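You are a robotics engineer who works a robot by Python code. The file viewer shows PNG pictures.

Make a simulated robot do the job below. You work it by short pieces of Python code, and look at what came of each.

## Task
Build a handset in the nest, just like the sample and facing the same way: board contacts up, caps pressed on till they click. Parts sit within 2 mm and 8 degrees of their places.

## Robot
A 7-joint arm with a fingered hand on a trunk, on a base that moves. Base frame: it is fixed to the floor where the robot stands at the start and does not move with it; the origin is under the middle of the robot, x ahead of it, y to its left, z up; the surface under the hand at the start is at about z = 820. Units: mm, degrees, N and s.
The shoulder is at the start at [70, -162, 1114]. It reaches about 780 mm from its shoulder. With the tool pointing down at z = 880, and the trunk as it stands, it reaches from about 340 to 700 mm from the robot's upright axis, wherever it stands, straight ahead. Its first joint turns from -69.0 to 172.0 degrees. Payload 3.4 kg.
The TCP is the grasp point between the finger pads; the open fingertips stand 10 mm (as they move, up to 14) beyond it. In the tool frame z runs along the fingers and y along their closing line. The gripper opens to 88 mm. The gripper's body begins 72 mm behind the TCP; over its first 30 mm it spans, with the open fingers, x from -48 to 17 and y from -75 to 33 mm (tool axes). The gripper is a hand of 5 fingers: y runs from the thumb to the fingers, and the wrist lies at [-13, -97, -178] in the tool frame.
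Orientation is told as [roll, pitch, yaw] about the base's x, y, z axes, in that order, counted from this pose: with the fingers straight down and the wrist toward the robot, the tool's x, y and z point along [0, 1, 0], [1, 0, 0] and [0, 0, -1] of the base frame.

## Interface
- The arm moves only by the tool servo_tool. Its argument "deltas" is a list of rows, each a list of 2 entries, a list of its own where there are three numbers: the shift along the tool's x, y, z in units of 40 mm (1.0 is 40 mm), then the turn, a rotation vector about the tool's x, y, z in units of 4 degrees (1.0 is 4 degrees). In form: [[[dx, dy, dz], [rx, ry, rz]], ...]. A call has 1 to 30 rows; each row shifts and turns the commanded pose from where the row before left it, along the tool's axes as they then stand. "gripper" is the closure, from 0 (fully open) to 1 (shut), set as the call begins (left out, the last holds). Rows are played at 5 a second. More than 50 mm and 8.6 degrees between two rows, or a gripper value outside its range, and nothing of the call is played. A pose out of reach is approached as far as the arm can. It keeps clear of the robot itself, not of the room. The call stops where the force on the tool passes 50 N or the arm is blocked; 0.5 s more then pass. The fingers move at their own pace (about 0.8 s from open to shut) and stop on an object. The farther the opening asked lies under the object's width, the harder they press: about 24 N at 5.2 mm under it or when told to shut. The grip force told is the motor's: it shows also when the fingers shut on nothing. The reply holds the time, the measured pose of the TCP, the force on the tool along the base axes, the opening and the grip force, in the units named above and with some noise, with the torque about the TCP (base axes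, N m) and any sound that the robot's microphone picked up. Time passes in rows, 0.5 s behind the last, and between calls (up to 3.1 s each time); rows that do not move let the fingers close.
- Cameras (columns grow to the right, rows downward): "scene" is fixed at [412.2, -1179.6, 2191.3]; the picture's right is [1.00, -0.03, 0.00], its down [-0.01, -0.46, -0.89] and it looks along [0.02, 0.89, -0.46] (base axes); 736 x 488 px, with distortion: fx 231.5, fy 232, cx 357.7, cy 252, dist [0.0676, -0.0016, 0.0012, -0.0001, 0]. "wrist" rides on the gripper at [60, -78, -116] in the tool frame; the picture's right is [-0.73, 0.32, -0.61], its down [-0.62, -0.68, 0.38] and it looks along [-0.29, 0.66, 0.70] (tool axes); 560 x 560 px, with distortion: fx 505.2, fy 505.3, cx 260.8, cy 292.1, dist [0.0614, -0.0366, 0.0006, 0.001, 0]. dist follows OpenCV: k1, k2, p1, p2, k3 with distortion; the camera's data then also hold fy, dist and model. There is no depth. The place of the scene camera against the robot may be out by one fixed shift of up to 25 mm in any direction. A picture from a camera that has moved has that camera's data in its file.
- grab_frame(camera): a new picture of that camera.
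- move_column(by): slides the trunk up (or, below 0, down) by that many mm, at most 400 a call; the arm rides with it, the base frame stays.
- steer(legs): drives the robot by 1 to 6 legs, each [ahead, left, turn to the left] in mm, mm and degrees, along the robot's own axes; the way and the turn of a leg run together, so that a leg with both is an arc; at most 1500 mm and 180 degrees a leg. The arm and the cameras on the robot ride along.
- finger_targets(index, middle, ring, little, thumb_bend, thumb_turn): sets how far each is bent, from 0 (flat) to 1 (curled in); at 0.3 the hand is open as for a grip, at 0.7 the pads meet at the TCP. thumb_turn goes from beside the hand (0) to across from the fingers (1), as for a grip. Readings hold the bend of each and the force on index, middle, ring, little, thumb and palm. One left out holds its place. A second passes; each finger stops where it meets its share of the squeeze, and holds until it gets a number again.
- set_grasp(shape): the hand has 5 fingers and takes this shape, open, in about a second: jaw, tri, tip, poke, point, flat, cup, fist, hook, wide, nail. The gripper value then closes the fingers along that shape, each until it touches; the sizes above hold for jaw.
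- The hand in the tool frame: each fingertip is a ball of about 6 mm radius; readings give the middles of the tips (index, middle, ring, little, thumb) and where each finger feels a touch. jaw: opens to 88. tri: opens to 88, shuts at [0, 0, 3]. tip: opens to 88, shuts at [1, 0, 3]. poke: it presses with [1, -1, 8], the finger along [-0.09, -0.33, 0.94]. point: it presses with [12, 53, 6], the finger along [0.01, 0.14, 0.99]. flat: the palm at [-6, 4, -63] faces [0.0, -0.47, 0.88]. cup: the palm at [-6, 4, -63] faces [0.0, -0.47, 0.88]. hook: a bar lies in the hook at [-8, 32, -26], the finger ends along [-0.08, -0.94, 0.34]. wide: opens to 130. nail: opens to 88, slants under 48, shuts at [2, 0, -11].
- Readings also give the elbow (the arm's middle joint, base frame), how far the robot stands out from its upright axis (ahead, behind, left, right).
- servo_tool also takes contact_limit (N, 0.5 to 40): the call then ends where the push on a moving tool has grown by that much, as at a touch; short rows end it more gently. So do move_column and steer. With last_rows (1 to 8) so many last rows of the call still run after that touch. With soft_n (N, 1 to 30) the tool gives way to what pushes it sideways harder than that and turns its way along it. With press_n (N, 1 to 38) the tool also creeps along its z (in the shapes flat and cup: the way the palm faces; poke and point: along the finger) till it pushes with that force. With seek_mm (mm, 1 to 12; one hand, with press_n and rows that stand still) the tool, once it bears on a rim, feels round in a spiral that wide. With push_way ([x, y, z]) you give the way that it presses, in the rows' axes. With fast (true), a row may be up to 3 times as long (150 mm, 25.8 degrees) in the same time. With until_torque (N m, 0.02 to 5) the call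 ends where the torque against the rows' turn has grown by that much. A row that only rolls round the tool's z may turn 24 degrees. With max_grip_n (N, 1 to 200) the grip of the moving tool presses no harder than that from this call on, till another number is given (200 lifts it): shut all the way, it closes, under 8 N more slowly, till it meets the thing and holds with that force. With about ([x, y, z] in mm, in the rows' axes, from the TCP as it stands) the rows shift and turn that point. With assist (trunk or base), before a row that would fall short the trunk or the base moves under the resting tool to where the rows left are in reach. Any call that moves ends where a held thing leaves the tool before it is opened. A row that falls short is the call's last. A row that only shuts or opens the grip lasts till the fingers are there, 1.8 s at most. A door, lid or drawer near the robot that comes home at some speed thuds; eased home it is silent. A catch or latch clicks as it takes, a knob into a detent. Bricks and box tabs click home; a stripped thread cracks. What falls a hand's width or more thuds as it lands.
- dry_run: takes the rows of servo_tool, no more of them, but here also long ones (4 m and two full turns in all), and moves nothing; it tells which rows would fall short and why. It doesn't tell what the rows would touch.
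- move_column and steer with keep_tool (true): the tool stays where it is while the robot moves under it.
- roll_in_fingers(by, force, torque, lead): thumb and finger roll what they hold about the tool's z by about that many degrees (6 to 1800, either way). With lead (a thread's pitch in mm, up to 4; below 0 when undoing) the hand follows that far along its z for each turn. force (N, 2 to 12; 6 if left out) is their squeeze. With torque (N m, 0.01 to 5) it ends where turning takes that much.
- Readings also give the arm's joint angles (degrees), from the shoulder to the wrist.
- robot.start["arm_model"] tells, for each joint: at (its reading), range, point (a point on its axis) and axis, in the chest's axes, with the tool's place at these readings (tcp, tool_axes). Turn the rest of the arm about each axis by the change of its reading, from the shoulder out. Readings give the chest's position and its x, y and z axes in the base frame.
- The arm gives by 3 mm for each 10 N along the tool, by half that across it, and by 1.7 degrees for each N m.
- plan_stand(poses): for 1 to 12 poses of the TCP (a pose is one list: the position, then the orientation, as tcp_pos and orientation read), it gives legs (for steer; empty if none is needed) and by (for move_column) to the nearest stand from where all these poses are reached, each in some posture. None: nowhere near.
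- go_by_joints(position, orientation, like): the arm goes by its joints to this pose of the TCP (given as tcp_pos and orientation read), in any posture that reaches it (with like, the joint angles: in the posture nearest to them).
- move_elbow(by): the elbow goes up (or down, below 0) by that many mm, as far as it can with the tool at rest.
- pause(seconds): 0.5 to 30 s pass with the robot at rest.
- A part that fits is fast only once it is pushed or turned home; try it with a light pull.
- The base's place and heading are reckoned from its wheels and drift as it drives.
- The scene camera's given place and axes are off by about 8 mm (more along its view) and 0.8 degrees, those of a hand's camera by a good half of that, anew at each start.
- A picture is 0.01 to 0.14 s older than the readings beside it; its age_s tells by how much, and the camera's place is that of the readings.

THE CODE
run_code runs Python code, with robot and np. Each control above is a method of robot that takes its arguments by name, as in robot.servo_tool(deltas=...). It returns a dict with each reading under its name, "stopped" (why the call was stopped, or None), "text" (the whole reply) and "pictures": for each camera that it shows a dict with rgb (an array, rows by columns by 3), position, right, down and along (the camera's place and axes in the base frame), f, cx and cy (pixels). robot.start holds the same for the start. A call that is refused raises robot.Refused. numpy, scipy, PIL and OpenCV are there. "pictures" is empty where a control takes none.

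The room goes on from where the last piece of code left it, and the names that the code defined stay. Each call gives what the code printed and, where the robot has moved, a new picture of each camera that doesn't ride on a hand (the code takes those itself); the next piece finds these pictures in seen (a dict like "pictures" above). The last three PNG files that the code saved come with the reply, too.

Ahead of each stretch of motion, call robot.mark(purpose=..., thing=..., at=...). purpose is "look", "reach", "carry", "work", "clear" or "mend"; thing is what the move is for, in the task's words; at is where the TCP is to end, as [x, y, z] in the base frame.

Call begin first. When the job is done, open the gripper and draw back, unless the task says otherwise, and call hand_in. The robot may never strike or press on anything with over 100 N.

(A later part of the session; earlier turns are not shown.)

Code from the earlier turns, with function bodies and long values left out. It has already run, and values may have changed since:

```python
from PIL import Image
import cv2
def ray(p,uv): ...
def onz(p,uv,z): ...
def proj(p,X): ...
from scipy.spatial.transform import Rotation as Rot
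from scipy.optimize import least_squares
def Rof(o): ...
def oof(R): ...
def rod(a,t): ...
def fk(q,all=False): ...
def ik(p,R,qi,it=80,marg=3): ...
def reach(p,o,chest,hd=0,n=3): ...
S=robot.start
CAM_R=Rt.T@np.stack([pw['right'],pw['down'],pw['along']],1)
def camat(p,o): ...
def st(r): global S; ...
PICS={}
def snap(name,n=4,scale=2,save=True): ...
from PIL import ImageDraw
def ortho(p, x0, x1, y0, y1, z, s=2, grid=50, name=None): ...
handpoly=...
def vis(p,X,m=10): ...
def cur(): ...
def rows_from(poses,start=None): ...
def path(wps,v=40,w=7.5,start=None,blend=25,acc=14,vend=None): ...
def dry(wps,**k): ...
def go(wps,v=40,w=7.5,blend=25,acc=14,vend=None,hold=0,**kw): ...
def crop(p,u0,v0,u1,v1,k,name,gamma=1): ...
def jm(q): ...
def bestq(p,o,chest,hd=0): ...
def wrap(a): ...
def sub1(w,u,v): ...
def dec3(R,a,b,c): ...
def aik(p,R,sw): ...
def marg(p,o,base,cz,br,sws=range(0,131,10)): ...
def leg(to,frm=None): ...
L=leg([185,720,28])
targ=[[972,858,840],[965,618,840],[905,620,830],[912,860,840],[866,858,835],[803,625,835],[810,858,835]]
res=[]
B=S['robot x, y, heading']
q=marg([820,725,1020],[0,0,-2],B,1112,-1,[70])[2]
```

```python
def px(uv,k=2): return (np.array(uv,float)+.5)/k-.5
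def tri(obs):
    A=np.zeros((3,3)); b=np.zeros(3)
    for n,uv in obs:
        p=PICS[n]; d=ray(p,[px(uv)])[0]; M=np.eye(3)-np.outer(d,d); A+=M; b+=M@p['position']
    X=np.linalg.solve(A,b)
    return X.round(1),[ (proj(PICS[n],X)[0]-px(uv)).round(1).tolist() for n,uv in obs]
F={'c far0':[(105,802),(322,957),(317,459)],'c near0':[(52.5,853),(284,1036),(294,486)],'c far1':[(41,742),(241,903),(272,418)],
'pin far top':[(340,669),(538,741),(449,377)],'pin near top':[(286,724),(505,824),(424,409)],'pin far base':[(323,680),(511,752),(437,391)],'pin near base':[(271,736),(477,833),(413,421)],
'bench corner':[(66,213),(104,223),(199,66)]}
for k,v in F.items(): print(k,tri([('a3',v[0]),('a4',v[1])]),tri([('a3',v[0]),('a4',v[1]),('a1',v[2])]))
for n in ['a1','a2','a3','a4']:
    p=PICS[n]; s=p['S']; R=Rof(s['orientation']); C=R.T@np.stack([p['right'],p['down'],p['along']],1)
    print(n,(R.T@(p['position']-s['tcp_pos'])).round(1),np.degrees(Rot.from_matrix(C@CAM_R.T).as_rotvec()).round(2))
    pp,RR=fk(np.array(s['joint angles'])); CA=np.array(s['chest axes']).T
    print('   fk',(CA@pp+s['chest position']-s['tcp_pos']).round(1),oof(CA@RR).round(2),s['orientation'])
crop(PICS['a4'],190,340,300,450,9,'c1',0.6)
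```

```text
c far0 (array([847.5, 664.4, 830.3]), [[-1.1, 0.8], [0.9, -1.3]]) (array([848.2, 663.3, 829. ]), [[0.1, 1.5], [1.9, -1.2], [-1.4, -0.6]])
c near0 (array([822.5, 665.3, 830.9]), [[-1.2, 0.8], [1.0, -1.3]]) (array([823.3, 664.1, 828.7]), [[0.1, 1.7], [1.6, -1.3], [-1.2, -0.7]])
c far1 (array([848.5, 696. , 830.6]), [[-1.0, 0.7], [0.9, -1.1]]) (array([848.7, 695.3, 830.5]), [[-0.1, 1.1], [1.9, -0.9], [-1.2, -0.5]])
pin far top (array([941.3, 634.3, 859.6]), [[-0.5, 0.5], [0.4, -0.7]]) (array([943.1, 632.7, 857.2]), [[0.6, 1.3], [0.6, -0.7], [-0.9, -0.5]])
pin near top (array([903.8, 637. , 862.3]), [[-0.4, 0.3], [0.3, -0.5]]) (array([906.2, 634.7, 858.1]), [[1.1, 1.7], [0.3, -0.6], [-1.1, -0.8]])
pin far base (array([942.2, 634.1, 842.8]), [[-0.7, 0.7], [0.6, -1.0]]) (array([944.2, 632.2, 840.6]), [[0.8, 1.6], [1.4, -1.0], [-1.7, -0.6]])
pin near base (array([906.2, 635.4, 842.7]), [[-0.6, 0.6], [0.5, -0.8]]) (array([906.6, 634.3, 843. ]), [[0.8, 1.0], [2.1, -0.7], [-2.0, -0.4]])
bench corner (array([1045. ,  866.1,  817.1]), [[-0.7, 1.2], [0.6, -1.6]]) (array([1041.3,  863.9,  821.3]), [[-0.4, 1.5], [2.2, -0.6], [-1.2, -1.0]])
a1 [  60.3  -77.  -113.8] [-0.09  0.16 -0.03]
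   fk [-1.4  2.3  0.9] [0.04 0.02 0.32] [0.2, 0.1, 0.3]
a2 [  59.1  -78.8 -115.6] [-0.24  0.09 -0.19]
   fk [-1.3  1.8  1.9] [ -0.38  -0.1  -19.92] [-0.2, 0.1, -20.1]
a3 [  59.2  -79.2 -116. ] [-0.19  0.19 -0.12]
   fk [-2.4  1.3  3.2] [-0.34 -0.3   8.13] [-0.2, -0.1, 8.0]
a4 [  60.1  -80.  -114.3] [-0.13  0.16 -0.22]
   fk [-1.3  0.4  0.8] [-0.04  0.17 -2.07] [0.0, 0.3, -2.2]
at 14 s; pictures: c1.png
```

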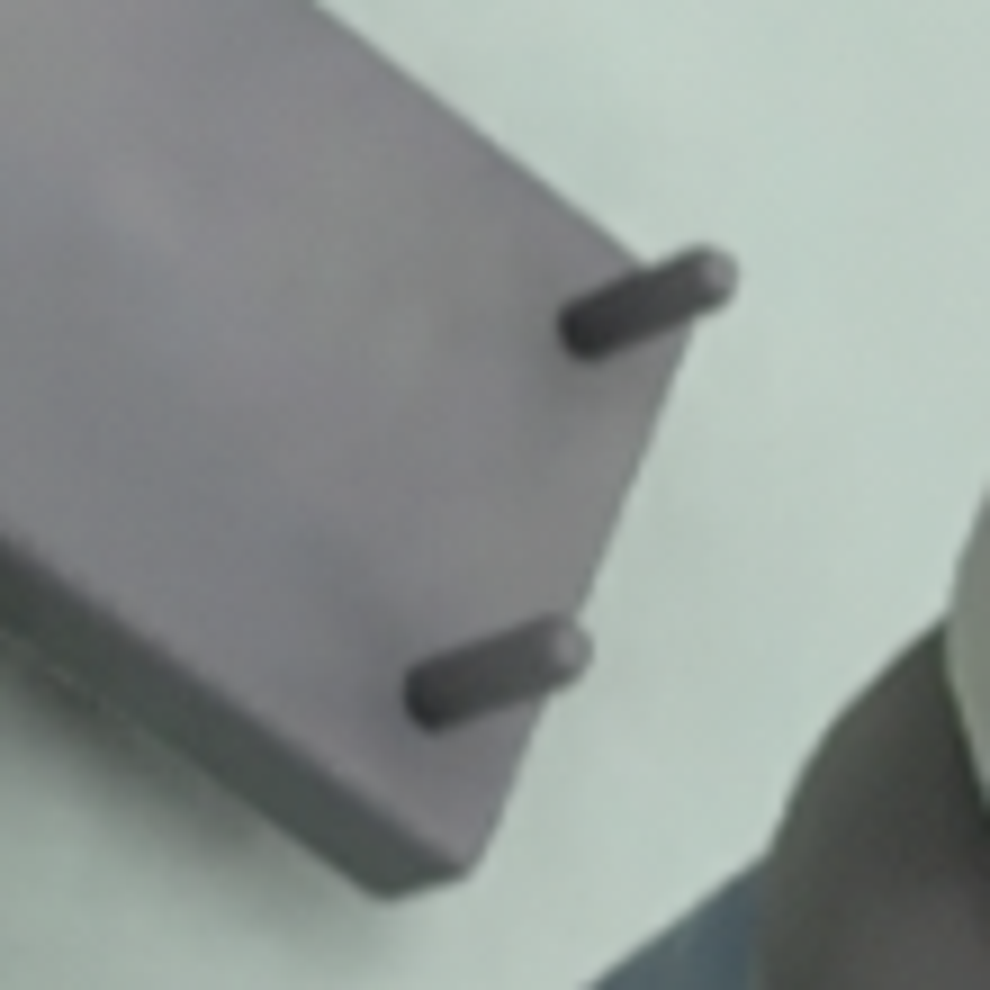

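```python
from scipy.ndimage import map_coordinates, gaussian_filter1d
KK=np.array([[505.2,0,260.8],[0,505.3,292.1],[0,0,1]]); DD=np.array([0.0614,-0.0366,0.0006,0.001,0])
def pc(c):
    a=c[:,0]/c[:,2]; b=c[:,1]/c[:,2]; r2=np.minimum(a*a+b*b,2.0); k1,k2,p1,p2,_=DD; f=1+k1*r2+k2*r2*r2
    return np.stack([(a*f+2*p1*a*b+p2*(r2+2*a*a))*505.2+260.8,(b*f+p1*(r2+2*b*b)+2*p2*a*b)*505.3+292.1],1)
def T_(R,t): M=np.eye(4); M[:3,:3]=R; M[:3,3]=t; return M
def Tv(v): return T_(Rot.from_rotvec(np.radians(v[3:6])).as_matrix(),v[:3])
def Tp(x,y,z,yaw): return Tv([x,y,z,0,0,yaw])
def inv(M): return np.linalg.inv(M)
def ap(M,X): return np.asarray(X,float)@M[:3,:3].T+M[:3,3]
def desc(M): return np.r_[M[:3,3],Rot.from_matrix(M[:3,:3]).as_euler('xyz',degrees=True)].round(2)
def Tcam(p):
    R=np.stack([p['right'],p['down'],p['along']],1); u,_,v=np.linalg.svd(R); return T_(u@v,p['position'])
def seg(a,b,n=None,m=1.5,ds=2.5):
    a=np.array(a,float); b=np.array(b,float); L=np.linalg.norm(b-a); n=n or max(2,int(L/ds)); t=(b-a)/L
    return np.c_[a+np.linspace(m,L-m,n)[:,None]*t,np.tile(t,(n,1))]
def circ(u,v,w,r,n=20):
    a=np.arange(n)*2*np.pi/n; return np.c_[u+r*np.cos(a),v+r*np.sin(a),np.full(n,w),-np.sin(a),np.cos(a),np.zeros(n)]
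def rect(u,v,w,a,b,n=(None,None),m=1.5):
    c=[[u-a,v-b,w],[u+a,v-b,w],[u+a,v+b,w],[u-a,v+b,w]]
    return np.vstack([seg(c[i],c[(i+1)%4],n[i%2],m) for i in range(4)])
G=dict(L=117,W=29,pu=32,pv=12.5,hu=106.5,hv=18,hr=3.2,cr=8.2,sw=10.2,sg=8.7,pr=2.25,ph=19)
def cells(g): return [((i-2.5)*g['pu'],s*g['pv']) for i in range(6) for s in(1,-1)]
def holes(g): return [(a*g['hu'],b*g['hv']) for a in(1,-1) for b in(1,-1)]
def m_board(g,eye=None): return np.vstack([rect(0,0,0,g['L'],g['W'],(60,18))]+[circ(u,v,0.1,g['cr'],22) for u,v in cells(g)]+[circ(u,v,0,g['hr'],16) for u,v in holes(g)])
def m_frame(key):
    return lambda g,eye=None: np.vstack([rect(0,0,0,g['L'],g['W'],(60,18))]+[rect(u,v,0,g[key],g[key],(6,6),2) for u,v in cells(g)]+[circ(u,v,0,g['hr'],16) for u,v in holes(g)])
m_white=m_frame('sw'); m_grey=m_frame('sg')
def cyl(u,v,w0,w1,r,eye,n=8):
    d=np.array([u,v])-eye[:2]; d/=np.linalg.norm(d); q=np.array([-d[1],d[0]])*r
    return np.vstack([seg([u+s*q[0],v+s*q[1],w0],[u+s*q[0],v+s*q[1],w1],n,0.01) for s in(1,-1)])
def m_pins(g,eye,w0=2,w1=None): return np.vstack([cyl(u,v,w0,w1 or g['ph']-3,g['pr'],eye) for u,v in holes(g)])
def m_shell(g,eye): return np.vstack([rect(0,0,0,g['L'],g['W'],(60,18),4),m_pins(g,eye)])
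def mkmask(poly,grow=4):
    m=np.zeros((560,560),np.uint8); cv2.fillPoly(m,[np.array(poly,np.int32)],1)
    return cv2.dilate(m,np.ones((2*grow+1,2*grow+1),np.uint8))>0
MASK_OPEN=mkmask(handpoly)
def linim(p):
    if 'lin' not in p: p['lin']=(p['rgb']/255.)**1.6
    return p['lin']
def pn(M,E):
    uv=pc(ap(M,E[:,:3])); t=pc(ap(M,E[:,:3]+0.2*E[:,3:6]))-uv; t/=np.linalg.norm(t,axis=1)[:,None]+1e-9
    return uv,np.c_[-t[:,1],t[:,0]],t
def search(p,M,E,rad,mask,thr=0.012):
    im=linim(p); uv,n,t=pn(M,E)
    ok=(uv>3).all(1)&(uv<556).all(1)&(ap(M,E[:,:3])[:,2]>20)
    ij=np.clip(uv.round().astype(int),0,559)
    if mask is not None: ok&=~mask[ij[:,1],ij[:,0]]
    s=np.arange(-rad-2,rad+2.01,.25)
    P=uv[:,None,None,:]+s[None,:,None,None]*n[:,None,None,:]+np.array([-1,0,1.])[None,None,:,None]*t[:,None,None,:]
    pr=np.stack([map_coordinates(im[...,c],[P[...,1],P[...,0]],order=1,mode='nearest').mean(2) for c in range(3)],-1)
    g=np.linalg.norm(gaussian_filter1d(pr,2.2,axis=1,order=1),axis=2)*4
    pk=np.zeros_like(g,bool); pk[:,1:-1]=(g[:,1:-1]>=g[:,:-2])&(g[:,1:-1]>g[:,2:]); pk&=(np.abs(s)<=rad)[None]
    sc=np.where(pk,np.sqrt(g)*np.exp(-.5*(s/(rad*.8))**2),0); k=np.clip(sc.argmax(1),1,len(s)-2); i=np.arange(len(k))
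    a,b,c=g[i,k-1],g[i,k],g[i,k+1]; off=s[k]+.25*np.clip(.5*(a-c)/(a-2*b+c-1e-12),-1,1)
    ok&=(sc.max(1)>0)&(b>thr)
    return ok,uv+off[:,None]*n,n
def fit(p,model,M0,mask=None,rads=(8,5,3,2,1.5),dof=(0,1,2,3,4,5),g=None,prior=None,thr=0.012):
    """M0: model -> camera; dof in the model's own frame"""
    g=g or G; M=M0.copy(); dof=list(dof); x=np.zeros(len(dof))
    def mk(x): v=np.zeros(6); v[dof]=x; return M0@Tv(v)
    for rad in rads:
        E=model(g,inv(M)[:3,3]); ok,q,n=search(p,M,E,rad,mask,thr); E,q,n=E[ok],q[ok],n[ok]
        def f(x):
            r=((pc(ap(mk(x),E[:,:3]))-q)*n).sum(1)
            return r if prior is None else np.r_[r,x/np.array(prior)[dof]*.3]
        o=least_squares(f,x,loss='cauchy',f_scale=max(.3,rad/5)); x=o.x; M=mk(x)
    r=o.fun[:len(E)]
    return M,dict(n=len(E),mad=round(float(np.median(np.abs(r))),3),inl=round(float((np.abs(r)<.7).mean()),2),E=E,q=q,nn=n,r=r,J=o.jac)
def show(p,items,name,k=2,box=(0,0,560,560),gamma=1):
    u0,v0,u1,v1=box; im=(255*(p['rgb'][v0:v1,u0:u1]/255.)**gamma).astype(np.uint8)
    I=Image.fromarray(im).resize(((u1-u0)*k,(v1-v0)*k),Image.BICUBIC); D=ImageDraw.Draw(I)
    for (M,model),col in zip(items,[(255,0,0),(0,255,255),(255,0,255),(255,128,0)]*5):
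        E=model(G,inv(M)[:3,3]) if callable(model) else model
        c=ap(M,E[:,:3]); uv=(pc(c[c[:,2]>20])-[u0,v0]+.5)*k-.5
        for u,v in uv: D.ellipse([u-1,v-1,u+1,v+1],fill=col)
    I.save(name+'.png')
FITS={}
for n,mod,T0,key in [('a1',m_board,Tp(838,742,830.5,88),'board'),('a4',m_board,Tp(838,744,830.5,88),'board'),('a3',m_board,Tp(838,744,830.5,88),'board'),
   ('a1',m_shell,Tp(928,739,842,88),'shell'),('a4',m_shell,Tp(928,741,842,88),'shell'),
   ('a2',m_white,Tp(845.5,372,840,76.3),'white'),('a2',m_grey,Tp(930,352,840,76.3),'grey')]:
    p=PICS[n]; M,inf=fit(p,mod,inv(Tcam(p))@T0,MASK_OPEN,rads=(6,5,3,2,1.5)); FITS[n,key]=(M,mod)
    print(n,key,desc(Tcam(p)@M),inf['n'],inf['mad'],inf['inl'])
for n in ['a1','a2','a4']: show(PICS[n],[v for k,v in FITS.items() if k[0]==n],'f'+n,k=3,box=(0,0,400,400) if n!='a4' else (0,140,400,560))
```

```text
a1 board [ 8.3951e+02  7.4199e+02  8.2879e+02 -3.0000e-02 -2.6000e-01  8.8030e+01] 448 0.132 0.95
a4 board [8.3828e+02 7.4344e+02 8.2634e+02 4.8000e-01 3.3000e-01 8.8010e+01] 229 0.115 1.0
a3 board [838.48 744.74 831.63   2.98   1.29  87.52] 156 0.163 0.96
a1 shell [ 9.2811e+02  7.3817e+02  8.4173e+02  1.8500e+00 -4.5000e-01  8.8430e+01] 219 0.119 0.89
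a4 shell [928.86 741.86 838.22   3.13   1.72  86.84] 153 0.128 0.86
a2 white [ 8.5013e+02  3.7023e+02  8.3507e+02 -6.2000e-01  1.3000e-01  7.6110e+01] 508 0.062 0.96
a2 grey [ 9.3647e+02  3.4904e+02  8.3448e+02 -5.1000e-01  1.0000e-02  7.6240e+01] 507 0.111 0.99
at 14 s; pictures: fa1.png, fa2.png, fa4.png
```

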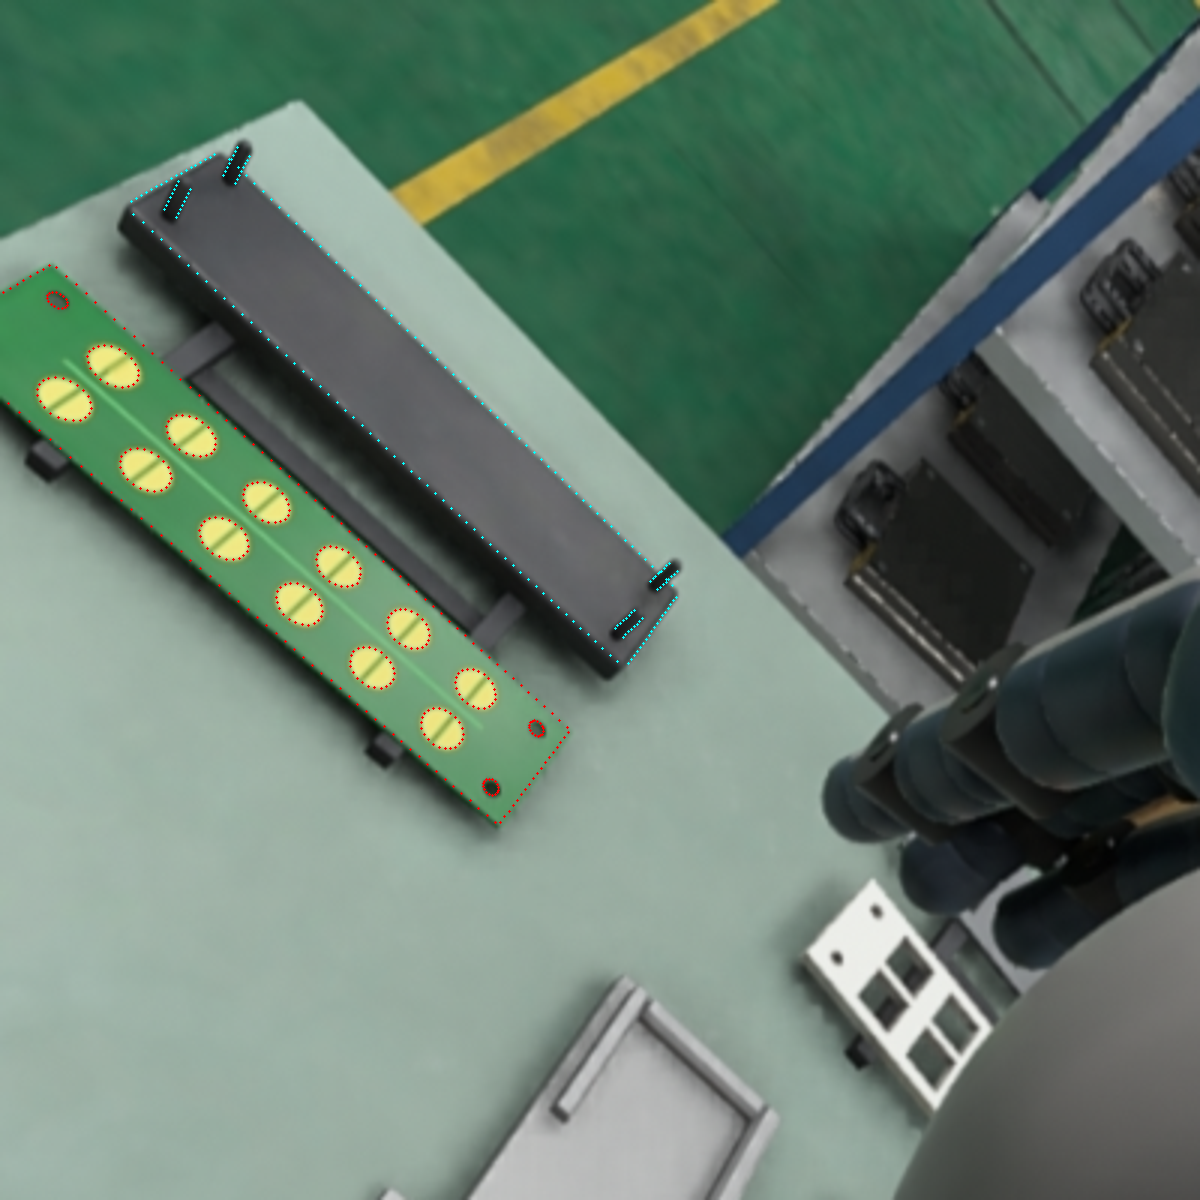

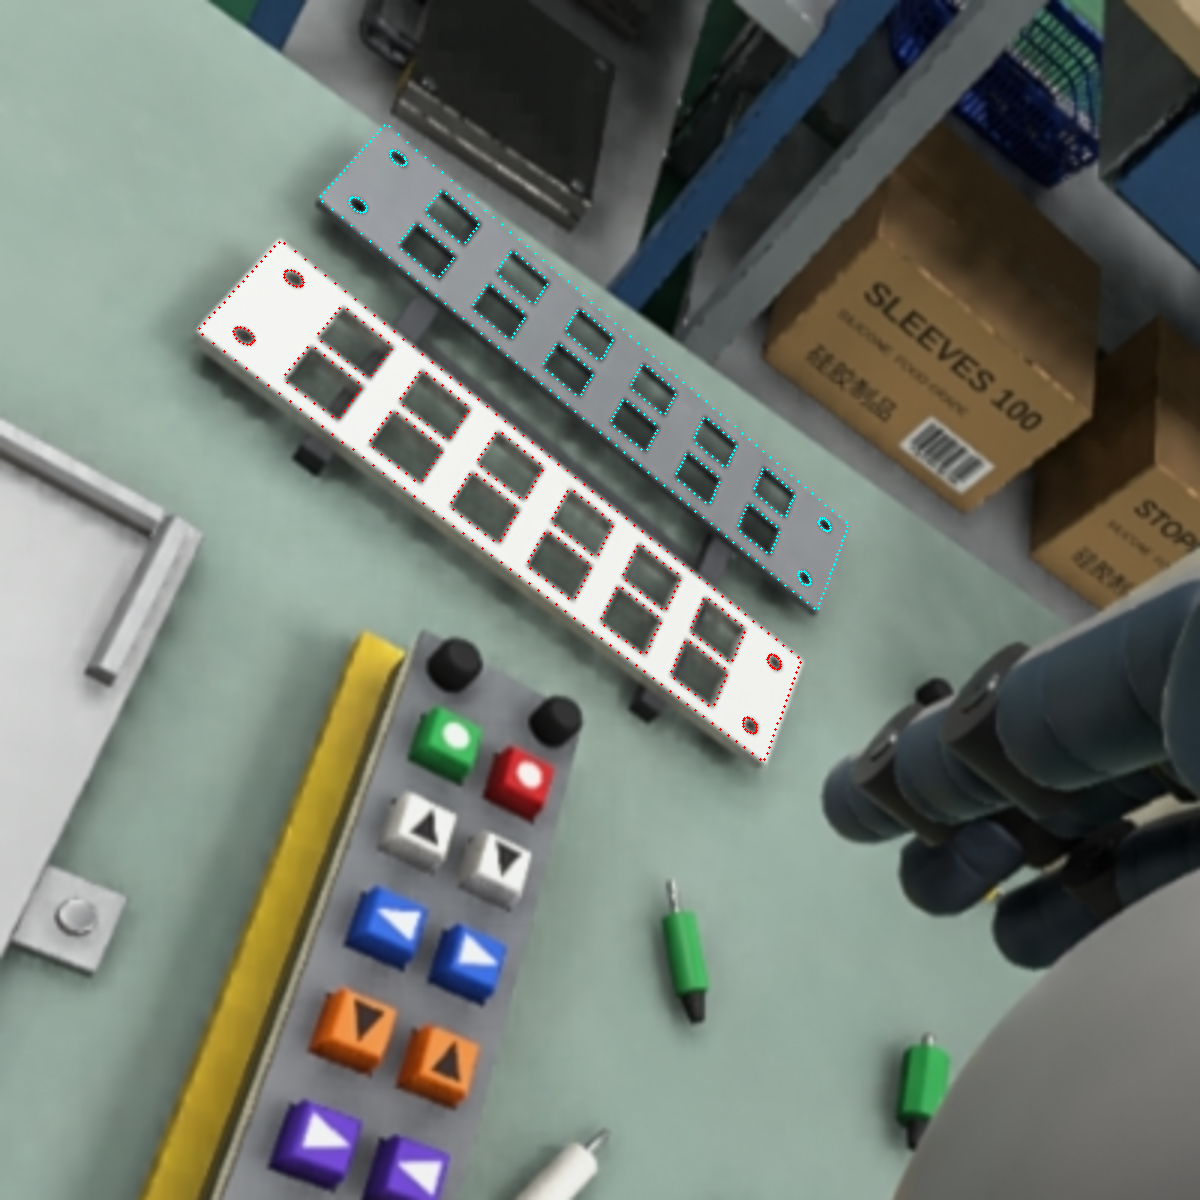

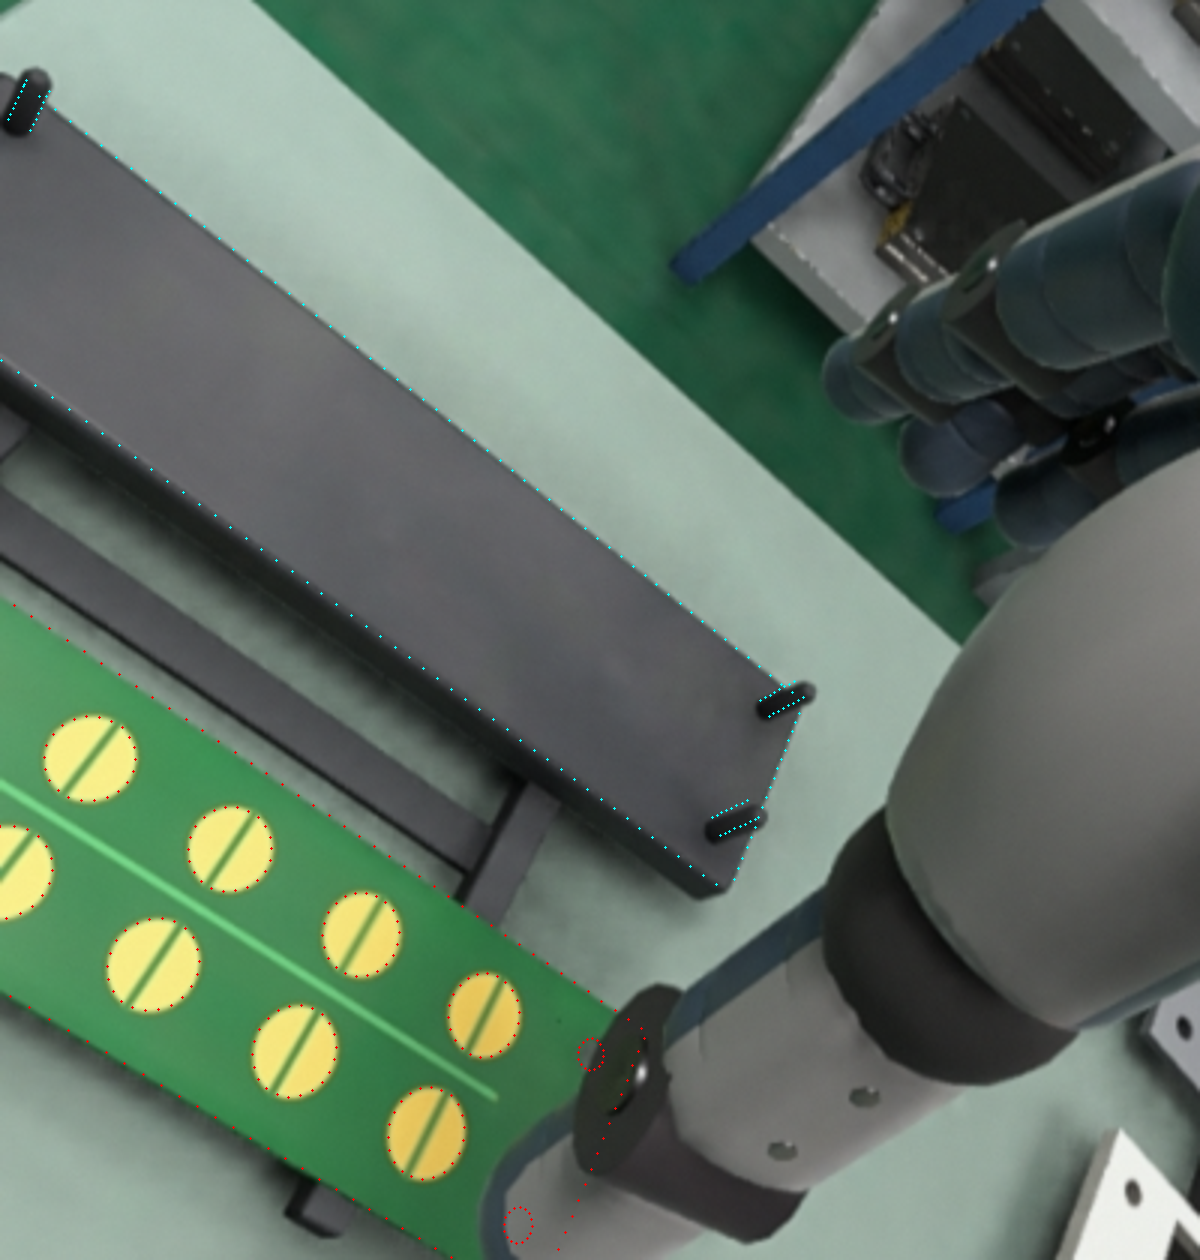

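```python
def jointfit(items,keys,g,rads=(2,1.5,1.2)):
    g=dict(g); Ms=[it[2].copy() for it in items]
    for rad in rads:
        obs=[]
        for (p,mod,_,mask),M in zip(items,Ms):
            eye=inv(M)[:3,3]; E=mod(g,eye); ok,q,n=search(p,M,E,rad,mask); obs.append((ok,q[ok],n[ok],eye))
        def f(x):
            gg=dict(g); gg.update({k:g[k]+x[i] for i,k in enumerate(keys)}); r=[]
            for j,((p,mod,_,mask),M,(ok,q,n,eye)) in enumerate(zip(items,Ms,obs)):
                v=x[len(keys)+6*j:][:6]; E=mod(gg,eye)[ok]; r.append(((pc(ap(M@Tv(v),E[:,:3]))-q)*n).sum(1))
            return np.concatenate(r)
        o=least_squares(f,np.zeros(len(keys)+6*len(items)),loss='cauchy',f_scale=.25); x=o.x
        g.update({k:g[k]+x[i] for i,k in enumerate(keys)}); Ms=[M@Tv(x[len(keys)+6*j:][:6]) for j,M in enumerate(Ms)]
    print({k:round(g[k],2) for k in keys},'mad',np.median(np.abs(o.fun)).round(3))
    for it,M in zip(items,Ms): print(desc(Tcam(it[0])@M).tolist())
    return g,Ms
np.set_printoptions(suppress=True,linewidth=160)
it=lambda n,k:(PICS[n],FITS[n,k][1],FITS[n,k][0],MASK_OPEN)
gb,Mb=jointfit([it('a1','board'),it('a3','board'),it('a4','board')],['L','W','pv','hu','hv','hr','cr'],G)
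gw,Mw=jointfit([it('a2','white')],['L','W','pv','hu','hv','hr','sw'],G)
gg,Mg=jointfit([it('a2','grey')],['L','W','pv','hu','hv','hr','sg'],G)
ft=np.array(PICS['a4']['S']['fingertips'])
TC_nom=T_(CAM_R,[59.8,-78.7,-115.1])
def ball(c,r,eye,n=40):
    d=np.array(c)-eye; D=np.linalg.norm(d); d/=D; a=np.cross(d,[0,0,1.]); a/=np.linalg.norm(a); b=np.cross(d,a); t=np.arange(n)*2*np.pi/n
    rr=r*np.sqrt(1-r*r/D/D); cc=np.array(c)-d*r*r/D
    return np.c_[cc+rr*(np.cos(t)[:,None]*a+np.sin(t)[:,None]*b),-np.sin(t)[:,None]*a+np.cos(t)[:,None]*b]
E=np.vstack([ball(c,6,TC_nom[:3,3]) for c in ft])
show(PICS['a4'],[(inv(TC_nom),E)],'c1',k=4,box=(140,220,400,560),gamma=.7)
```

```text
{'L': np.float64(118.11), 'W': np.float64(28.73), 'pv': np.float64(12.49), 'hu': np.float64(107.03), 'hv': np.float64(18.06), 'hr': np.float64(3.5), 'cr': np.float64(8.16)} mad 0.085
[839.94, 742.07, 828.3, -0.46, -0.05, 87.84]
[839.61, 744.5, 827.88, -0.75, -0.6, 88.26]
[837.95, 743.59, 827.28, -0.5, -0.12, 88.17]
{'L': np.float64(118.17), 'W': np.float64(29.31), 'pv': np.float64(12.58), 'hu': np.float64(107.04), 'hv': np.float64(18.07), 'hr': np.float64(3.01), 'sw': np.float64(10.36)} mad 0.035
[851.48, 369.67, 833.74, -0.28, 0.12, 76.12]
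{'L': np.float64(117.95), 'W': np.float64(29.19), 'pv': np.float64(12.48), 'hu': np.float64(107.01), 'hv': np.float64(18.08), 'hr': np.float64(2.95), 'sg': np.float64(8.94)} mad 0.052
[938.55, 348.26, 832.79, -0.39, 0.06, 76.18]
at 14 s; pictures: c1.png
```

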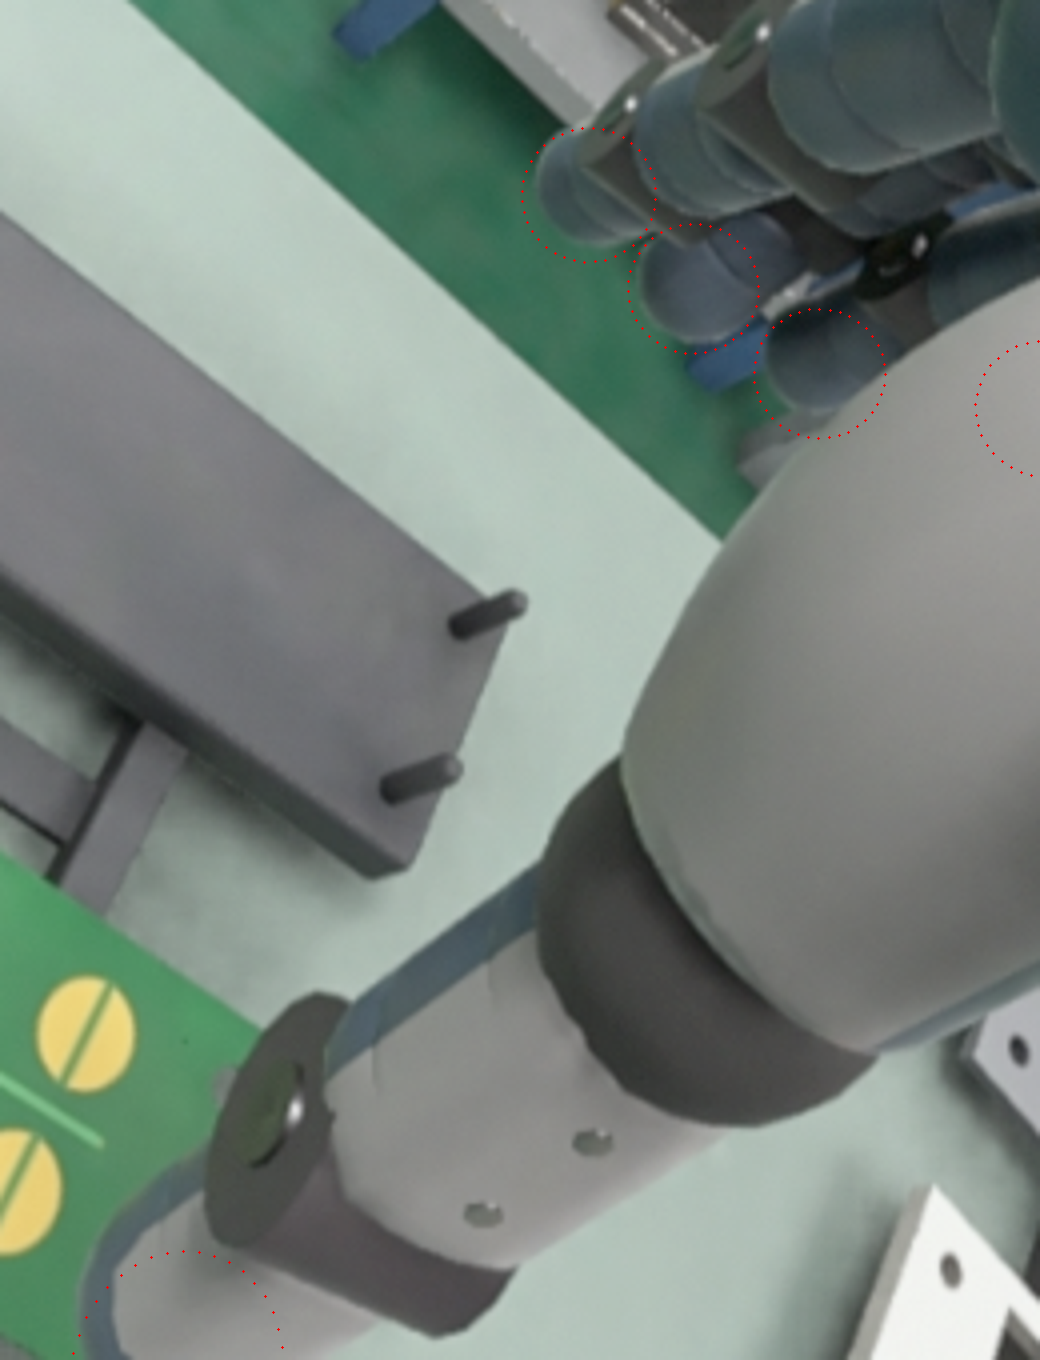

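```python
G.update(L=118,W=29,pv=12.5,hu=107,hv=18,hr=3.2,cr=8.15,sw=10.45,sg=9.0)
def level(M,Mref):
    "M with the tilt of Mref"
    D=inv(Mref)@M; return Mref@Tp(*D[:3,3],np.degrees(np.arctan2(D[1,0],D[0,0])))
its=[]
for n,Mref in (('a1',Mb[0]),('a3',Mb[1]),('a4',Mb[2])):
    p=PICS[n]; M0=Mref@Tp(2,-90.5,11.5,0)
    M,inf=fit(p,m_shell,M0,MASK_OPEN,dof=(0,1,2,5),rads=(6,4,3,2)); print(n,desc(inv(Mref)@M),desc(Tcam(p)@M),inf['mad'],inf['inl']); FITS[n,'shell']=(M,m_shell)
Tsh=Tcam(PICS['a4'])@FITS['a4','shell'][0]
c=Tsh[:3,3]; yaw=desc(Tsh)[5]-90
tgt=c+Rof([0,0,yaw])@[4,0,0]; tgt[2]=885
print(tgt,yaw,dry([(tgt,[0,0,yaw])]))
robot.mark(purpose='reach',thing='back shell',at=[tgt[0],tgt[1],837])
go([(tgt+[-15,0,35],[0,0,yaw]),(tgt,[0,0,yaw])],gripper=0.12)
p=snap('a5',n=1); print(S['fingertips'])
```

```text
a1 [  0.22 -92.56   9.39  -0.     0.     0.36] [932.37 738.79 838.43  -0.46  -0.05  88.2 ] 0.363 0.6
a3 [  -3.6  -103.23  -10.62   -0.      0.      0.14] [942.81 737.86 818.58  -0.75  -0.59  88.4 ] 0.081 0.85
a4 [ -0.56 -91.19   8.11   0.     0.     0.17] [929.   740.09 836.18  -0.5   -0.11  88.34] 0.259 0.67
[929.11762699 744.0895198  885.        ] -1.6599999999999966 (7, 'every row is in reach\nfingertips at the last pose, as now bent (base frame): [[979.0, 748.0, 884.0], [980.0, 734.0, 883.0], [979.0, 720.0, 886.0], [977.0, 707.0, 902.0], [880.0, 746.0, 884.0]]')
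{'time': 15.6, 'stopped': None, 'tcp_pos': [929.2, 744.3, 885.0], 'orientation': [0.0, 0.1, -1.5], 'force': [-0.3, -0.2, -1.2], 'opening': 75.2, 'gripper_force': 0.2, 'robot x, y, heading': [182.3, 722.8, 28.4], 'joint angles': [97.8, 38.3, -119.9, 57.7, 75.3, -49.7, 61.7]}
[[5.0, 44.3, 3.1], [-9.7, 45.9, 2.8], [-22.6, 44.6, -0.8], [-35.6, 45.3, -13.7], [-0.2, -45.0, 2.2]]
at 16 s; pictures: scene, a5.png
```

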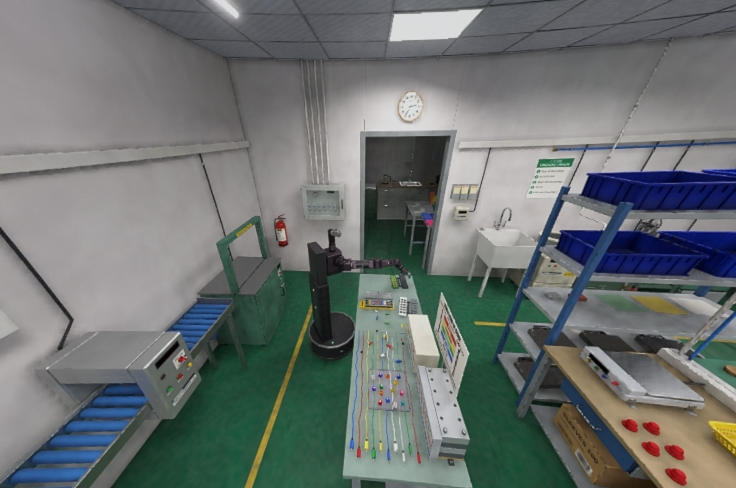

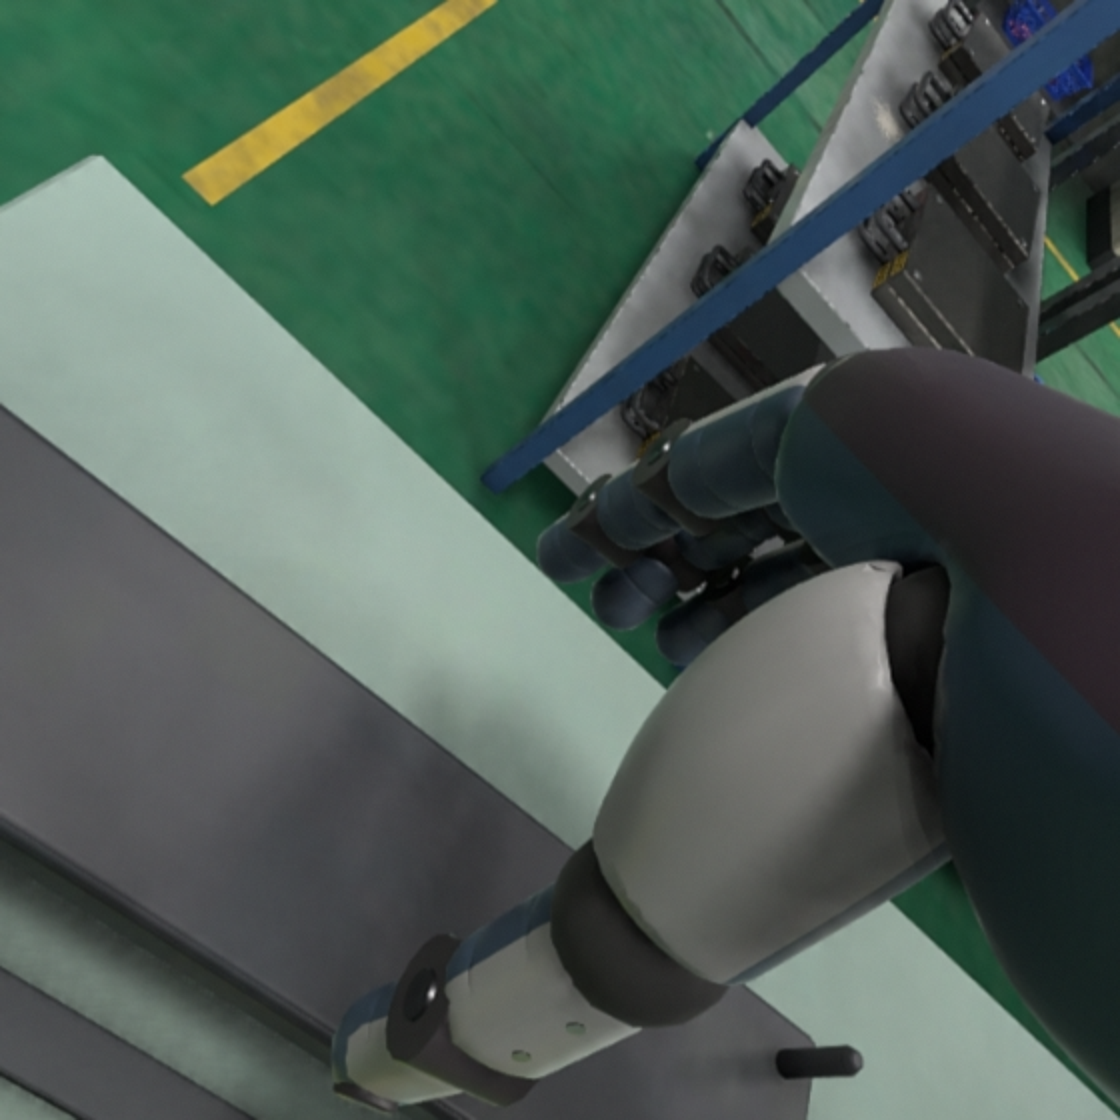

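```python
print(tri([('a4',(538,741)),('a5',(850,1060))]),tri([('a4',(511,752)),('a5',(787,1064))]),tri([('a4',(104,223)),('a5',(98,155))]))
print(tri([('a3',(340,669)),('a4',(538,741)),('a5',(850,1060))]),tri([('a3',(323,680)),('a4',(511,752)),('a5',(787,1064))]))
hp2=[[163,560],[163,510],[190,490],[215,463],[272,440],[280,418],[297,410],[300,380],[332,338],[295,305],[266,280],[290,240],[330,210],[400,185],[430,172],[480,175],[560,205],[560,560],[480,490],[460,440],[365,500],[330,517],[270,545],[245,560]]
MASK_76=mkmask(hp2)
def m_shell(g,eye): 
    return np.vstack([rect(0,0,-.3,g['L']-.3,g['W']-.3,(60,18),4),m_pins(g,eye)])
for n,mk_ in (('a1',MASK_OPEN),('a3',MASK_OPEN),('a4',MASK_OPEN),('a5',MASK_76)):
    p=PICS[n]; best=None
    for dz in (836,839,842):
      for dx in (-3,0,3):
        for dy in (-3,0,3):
          M0=inv(Tcam(p))@Tv([929+dx,741+dy,dz,0,0,0])@T_(Rot.from_euler('xyz',[-.5,-.1,88.2],degrees=True).as_matrix(),[0,0,0])
          M,inf=fit(p,m_shell,M0,mk_,dof=(0,1,2,5),rads=(5,3,2))
          sc=(np.abs(inf['r'])<.5).sum()
          if best is None or sc>best[0]: best=(sc,M,inf)
    print(n,desc(Tcam(p)@best[1]),best[0],best[2]['n'],best[2]['mad']); FITS[n,'shell']=(best[1],m_shell)
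show(PICS['a5'],[FITS['a5','shell']],'c1',gamma=.7); show(PICS['a4'],[FITS['a4','shell']],'c2',k=4,box=(0,150,300,450),gamma=.7)
```

```text
(array([942.1, 632.9, 856.6]), [[-0.5, 0.5], [0.7, -0.8]]) (array([941.8, 633.5, 840.9]), [[-0.5, 0.5], [0.8, -0.8]]) (array([1057.3,  869.2,  802.2]), [[-0.0, 0.0], [-0.0, 0.0]])
(array([941.9, 633.8, 857.8]), [[-0.8, 1.0], [-0.4, -0.4], [1.8, -1.6]]) (array([942.1, 634. , 841.8]), [[-1.2, 1.2], [-0.1, -0.5], [1.9, -2.2]])
a1 [931.33 738.66 839.43  -0.5   -0.1   88.18] 128 218 0.42
a3 [939.77 738.66 823.93  -0.5   -0.1   88.09] 116 142 0.065
a4 [932.95 736.69 831.15  -0.5   -0.1   88.19] 127 167 0.094
a5 [931.64 733.88 830.9   -0.5   -0.1   88.15] 63 66 0.039
at 16 s; pictures: c1.png, c2.png
```

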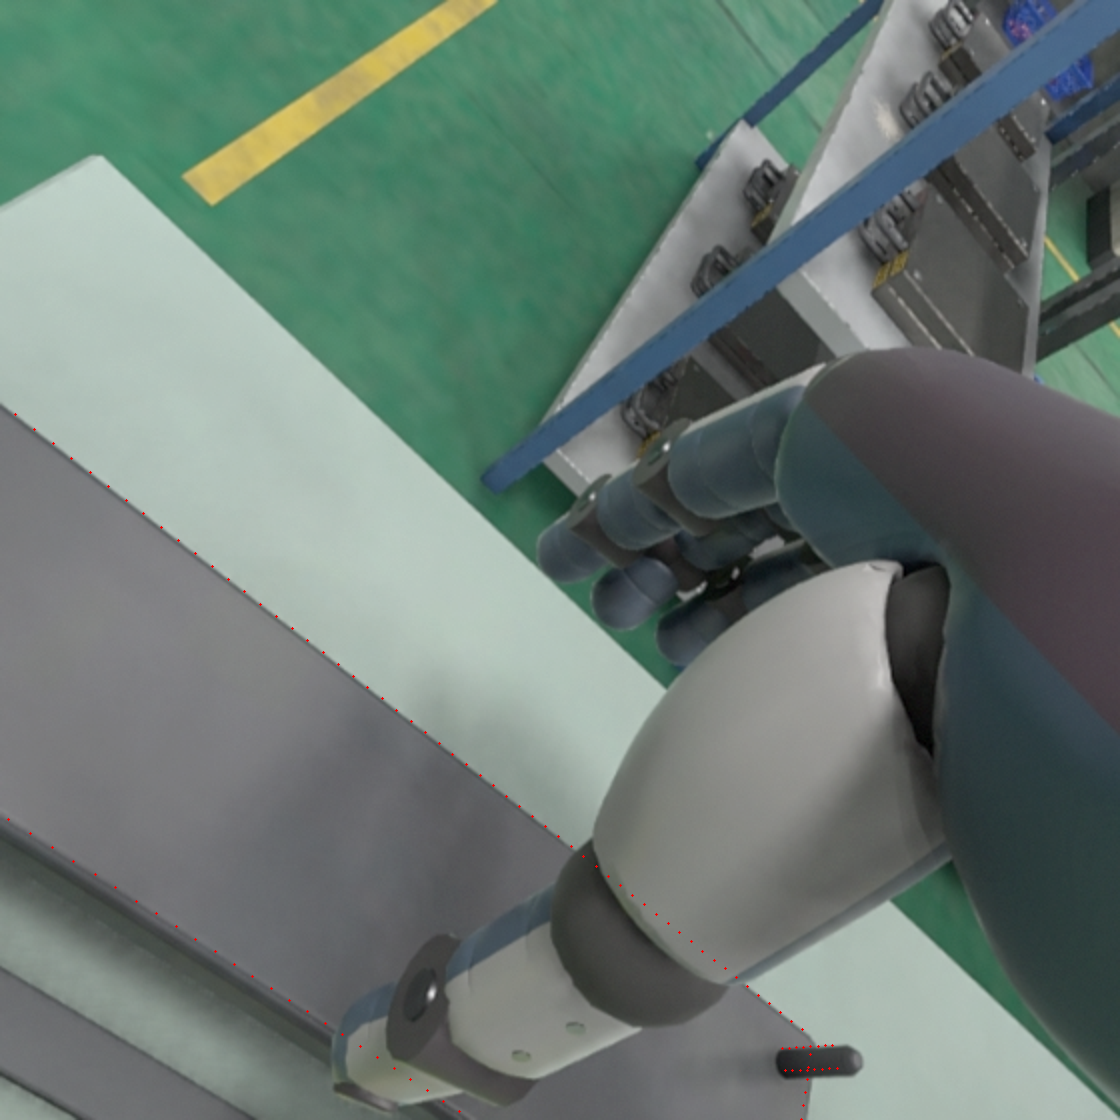

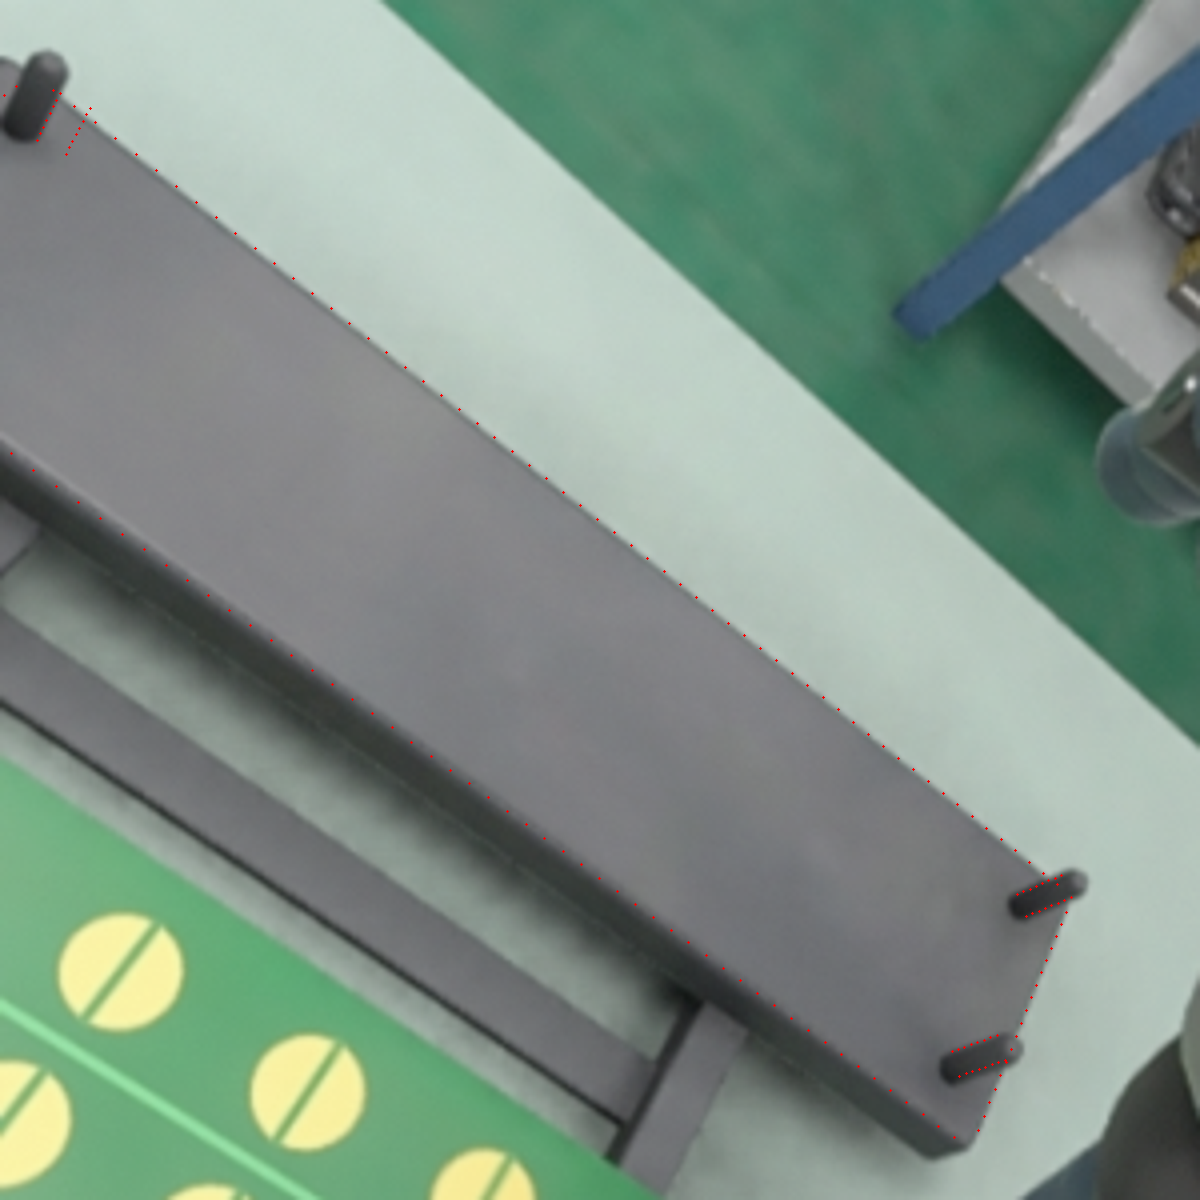

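```python
G.update(sr=2.0,st=10.0,pr=2.4,ph=19.0)
def rbox_sil(L,W,top,bot,r,eye,nl=50,nw=14):
    out=[]
    for ax,half,oth,n in ((1,W,L,nl),(0,L,W,nw)):
        for s in (1,-1):
            far=s*eye[ax]<half
            cz=top-r if far else bot+r; cq=s*(half-r)
            d=np.array([cq-eye[ax],cz-eye[2]]); d/=np.linalg.norm(d); nn=np.array([-d[1],d[0]])
            if nn[0]*s<0: nn=-nn
            a=np.zeros(3); b=np.zeros(3); a[ax]=b[ax]=cq+r*nn[0]; a[2]=b[2]=cz+r*nn[1]; a[1-ax]=-oth; b[1-ax]=oth
            out.append(seg(a,b,n,r+1.5))
    return np.vstack(out)
def m_pins(g,eye,w0=1.0,base=True,z0=0):
    out=[]
    for u,v in holes(g):
        out.append(cyl(u,v,z0+w0,z0+g['ph']-g['pr'],g['pr'],eye,7))
        d=np.array([u,v])-eye[:2]; a0=np.arctan2(d[1],d[0]); a=a0+np.pi+np.linspace(-1.1,1.1,6); r=g['pr']
        if base: out.append(np.c_[u+r*np.cos(a),v+r*np.sin(a),np.full(6,z0+w0-1),-np.sin(a),np.cos(a),np.zeros(6)])
        c=np.array([u,v,z0+g['ph']-r]); dd=c-eye; dd/=np.linalg.norm(dd); up=np.array([0,0,1.])-dd*dd[2]; up/=np.linalg.norm(up); sd=np.cross(dd,up); t=np.linspace(-1.1,1.1,6)[:,None]
        out.append(np.c_[c+r*(np.cos(t)*up+np.sin(t)*sd),-np.sin(t)*up+np.cos(t)*sd])
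    return np.vstack(out)
def m_shell(g,eye): return np.vstack([rbox_sil(g['L'],g['W'],0,-g['st'],g['sr'],eye),m_pins(g,eye)])
def pnp_level(p,Mref,X,uv,x0):
    o=least_squares(lambda x:(pc(ap(Mref@Tp(*x),X))-px(uv)).ravel(),x0); return o.x,o.fun
X=[[-107,-18,0],[-107,18,0],[107,-18,0]]
x,f=pnp_level(PICS['a4'],Mb[2],X,[(511,752),(477,833),(12,363)],[0,-90,10,0]); print(x,f)
its=[]
for n,Mr in (('a1',Mb[0]),('a3',Mb[1]),('a4',Mb[2])):
    M,inf=fit(PICS[n],m_shell,Mr@Tp(*x),MASK_OPEN,dof=(0,1,2,5),rads=(3,2),prior=[1,1,1,1,1,.3]); print(n,desc(inv(Mr)@M),inf['mad'],inf['inl']); its.append((PICS[n],m_shell,M,MASK_OPEN))
gs,Ms=jointfit(its,['sr','st','pr','ph'],G,rads=(3,2,1.5))
G.update({k:gs[k] for k in ['sr','st','pr','ph']})
for M,Mr in zip(Ms,Mb): print(desc(inv(Mr)@M))
M5,inf=fit(PICS['a5'],m_shell,inv(Tcam(PICS['a5']))@Tcam(PICS['a4'])@Ms[2],MASK_76,dof=(0,1,2,5),rads=(8,5,3,2)); print(desc(Tcam(PICS['a5'])@M5),inf['mad'])
show(PICS['a5'],[(M5,m_shell)],'c1',gamma=.7); show(PICS['a4'],[(Ms[2],m_shell)],'c2',k=4,box=(0,150,300,450),gamma=.7)
```

```text
[ -0.46771027 -90.74966639  11.6705071    0.09573575] [-0.04681336 -0.02284269  0.0376292   0.02697254  0.00547048 -0.00499227]
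a1 [  0.12 -90.1   11.16  -0.     0.     0.01] 0.214 0.88
a3 [  0.61 -86.84  15.46  -0.     0.     0.23] 0.109 0.9
a4 [  0.27 -89.27  11.94   0.     0.     0.04] 0.315 0.7
{'sr': np.float64(3.33), 'st': np.float64(13.69), 'pr': np.float64(2.85), 'ph': np.float64(18.92)} mad 0.056
[929.52, 738.82, 841.12, -0.53, -0.04, 87.83]
[929.66, 741.58, 840.46, -0.43, -0.08, 88.09]
[927.99, 740.71, 839.82, -0.26, 0.01, 88.11]
[  0.14 -89.74  12.1   -0.07   0.01  -0.01]
[ -0.05 -90.25  11.4    0.32   0.52  -0.16]
[  0.03 -90.19  11.75   0.24   0.12  -0.06]
[927.3  740.95 839.55  -0.26   0.01  88.05] 0.092
at 16 s; pictures: c1.png, c2.png
```

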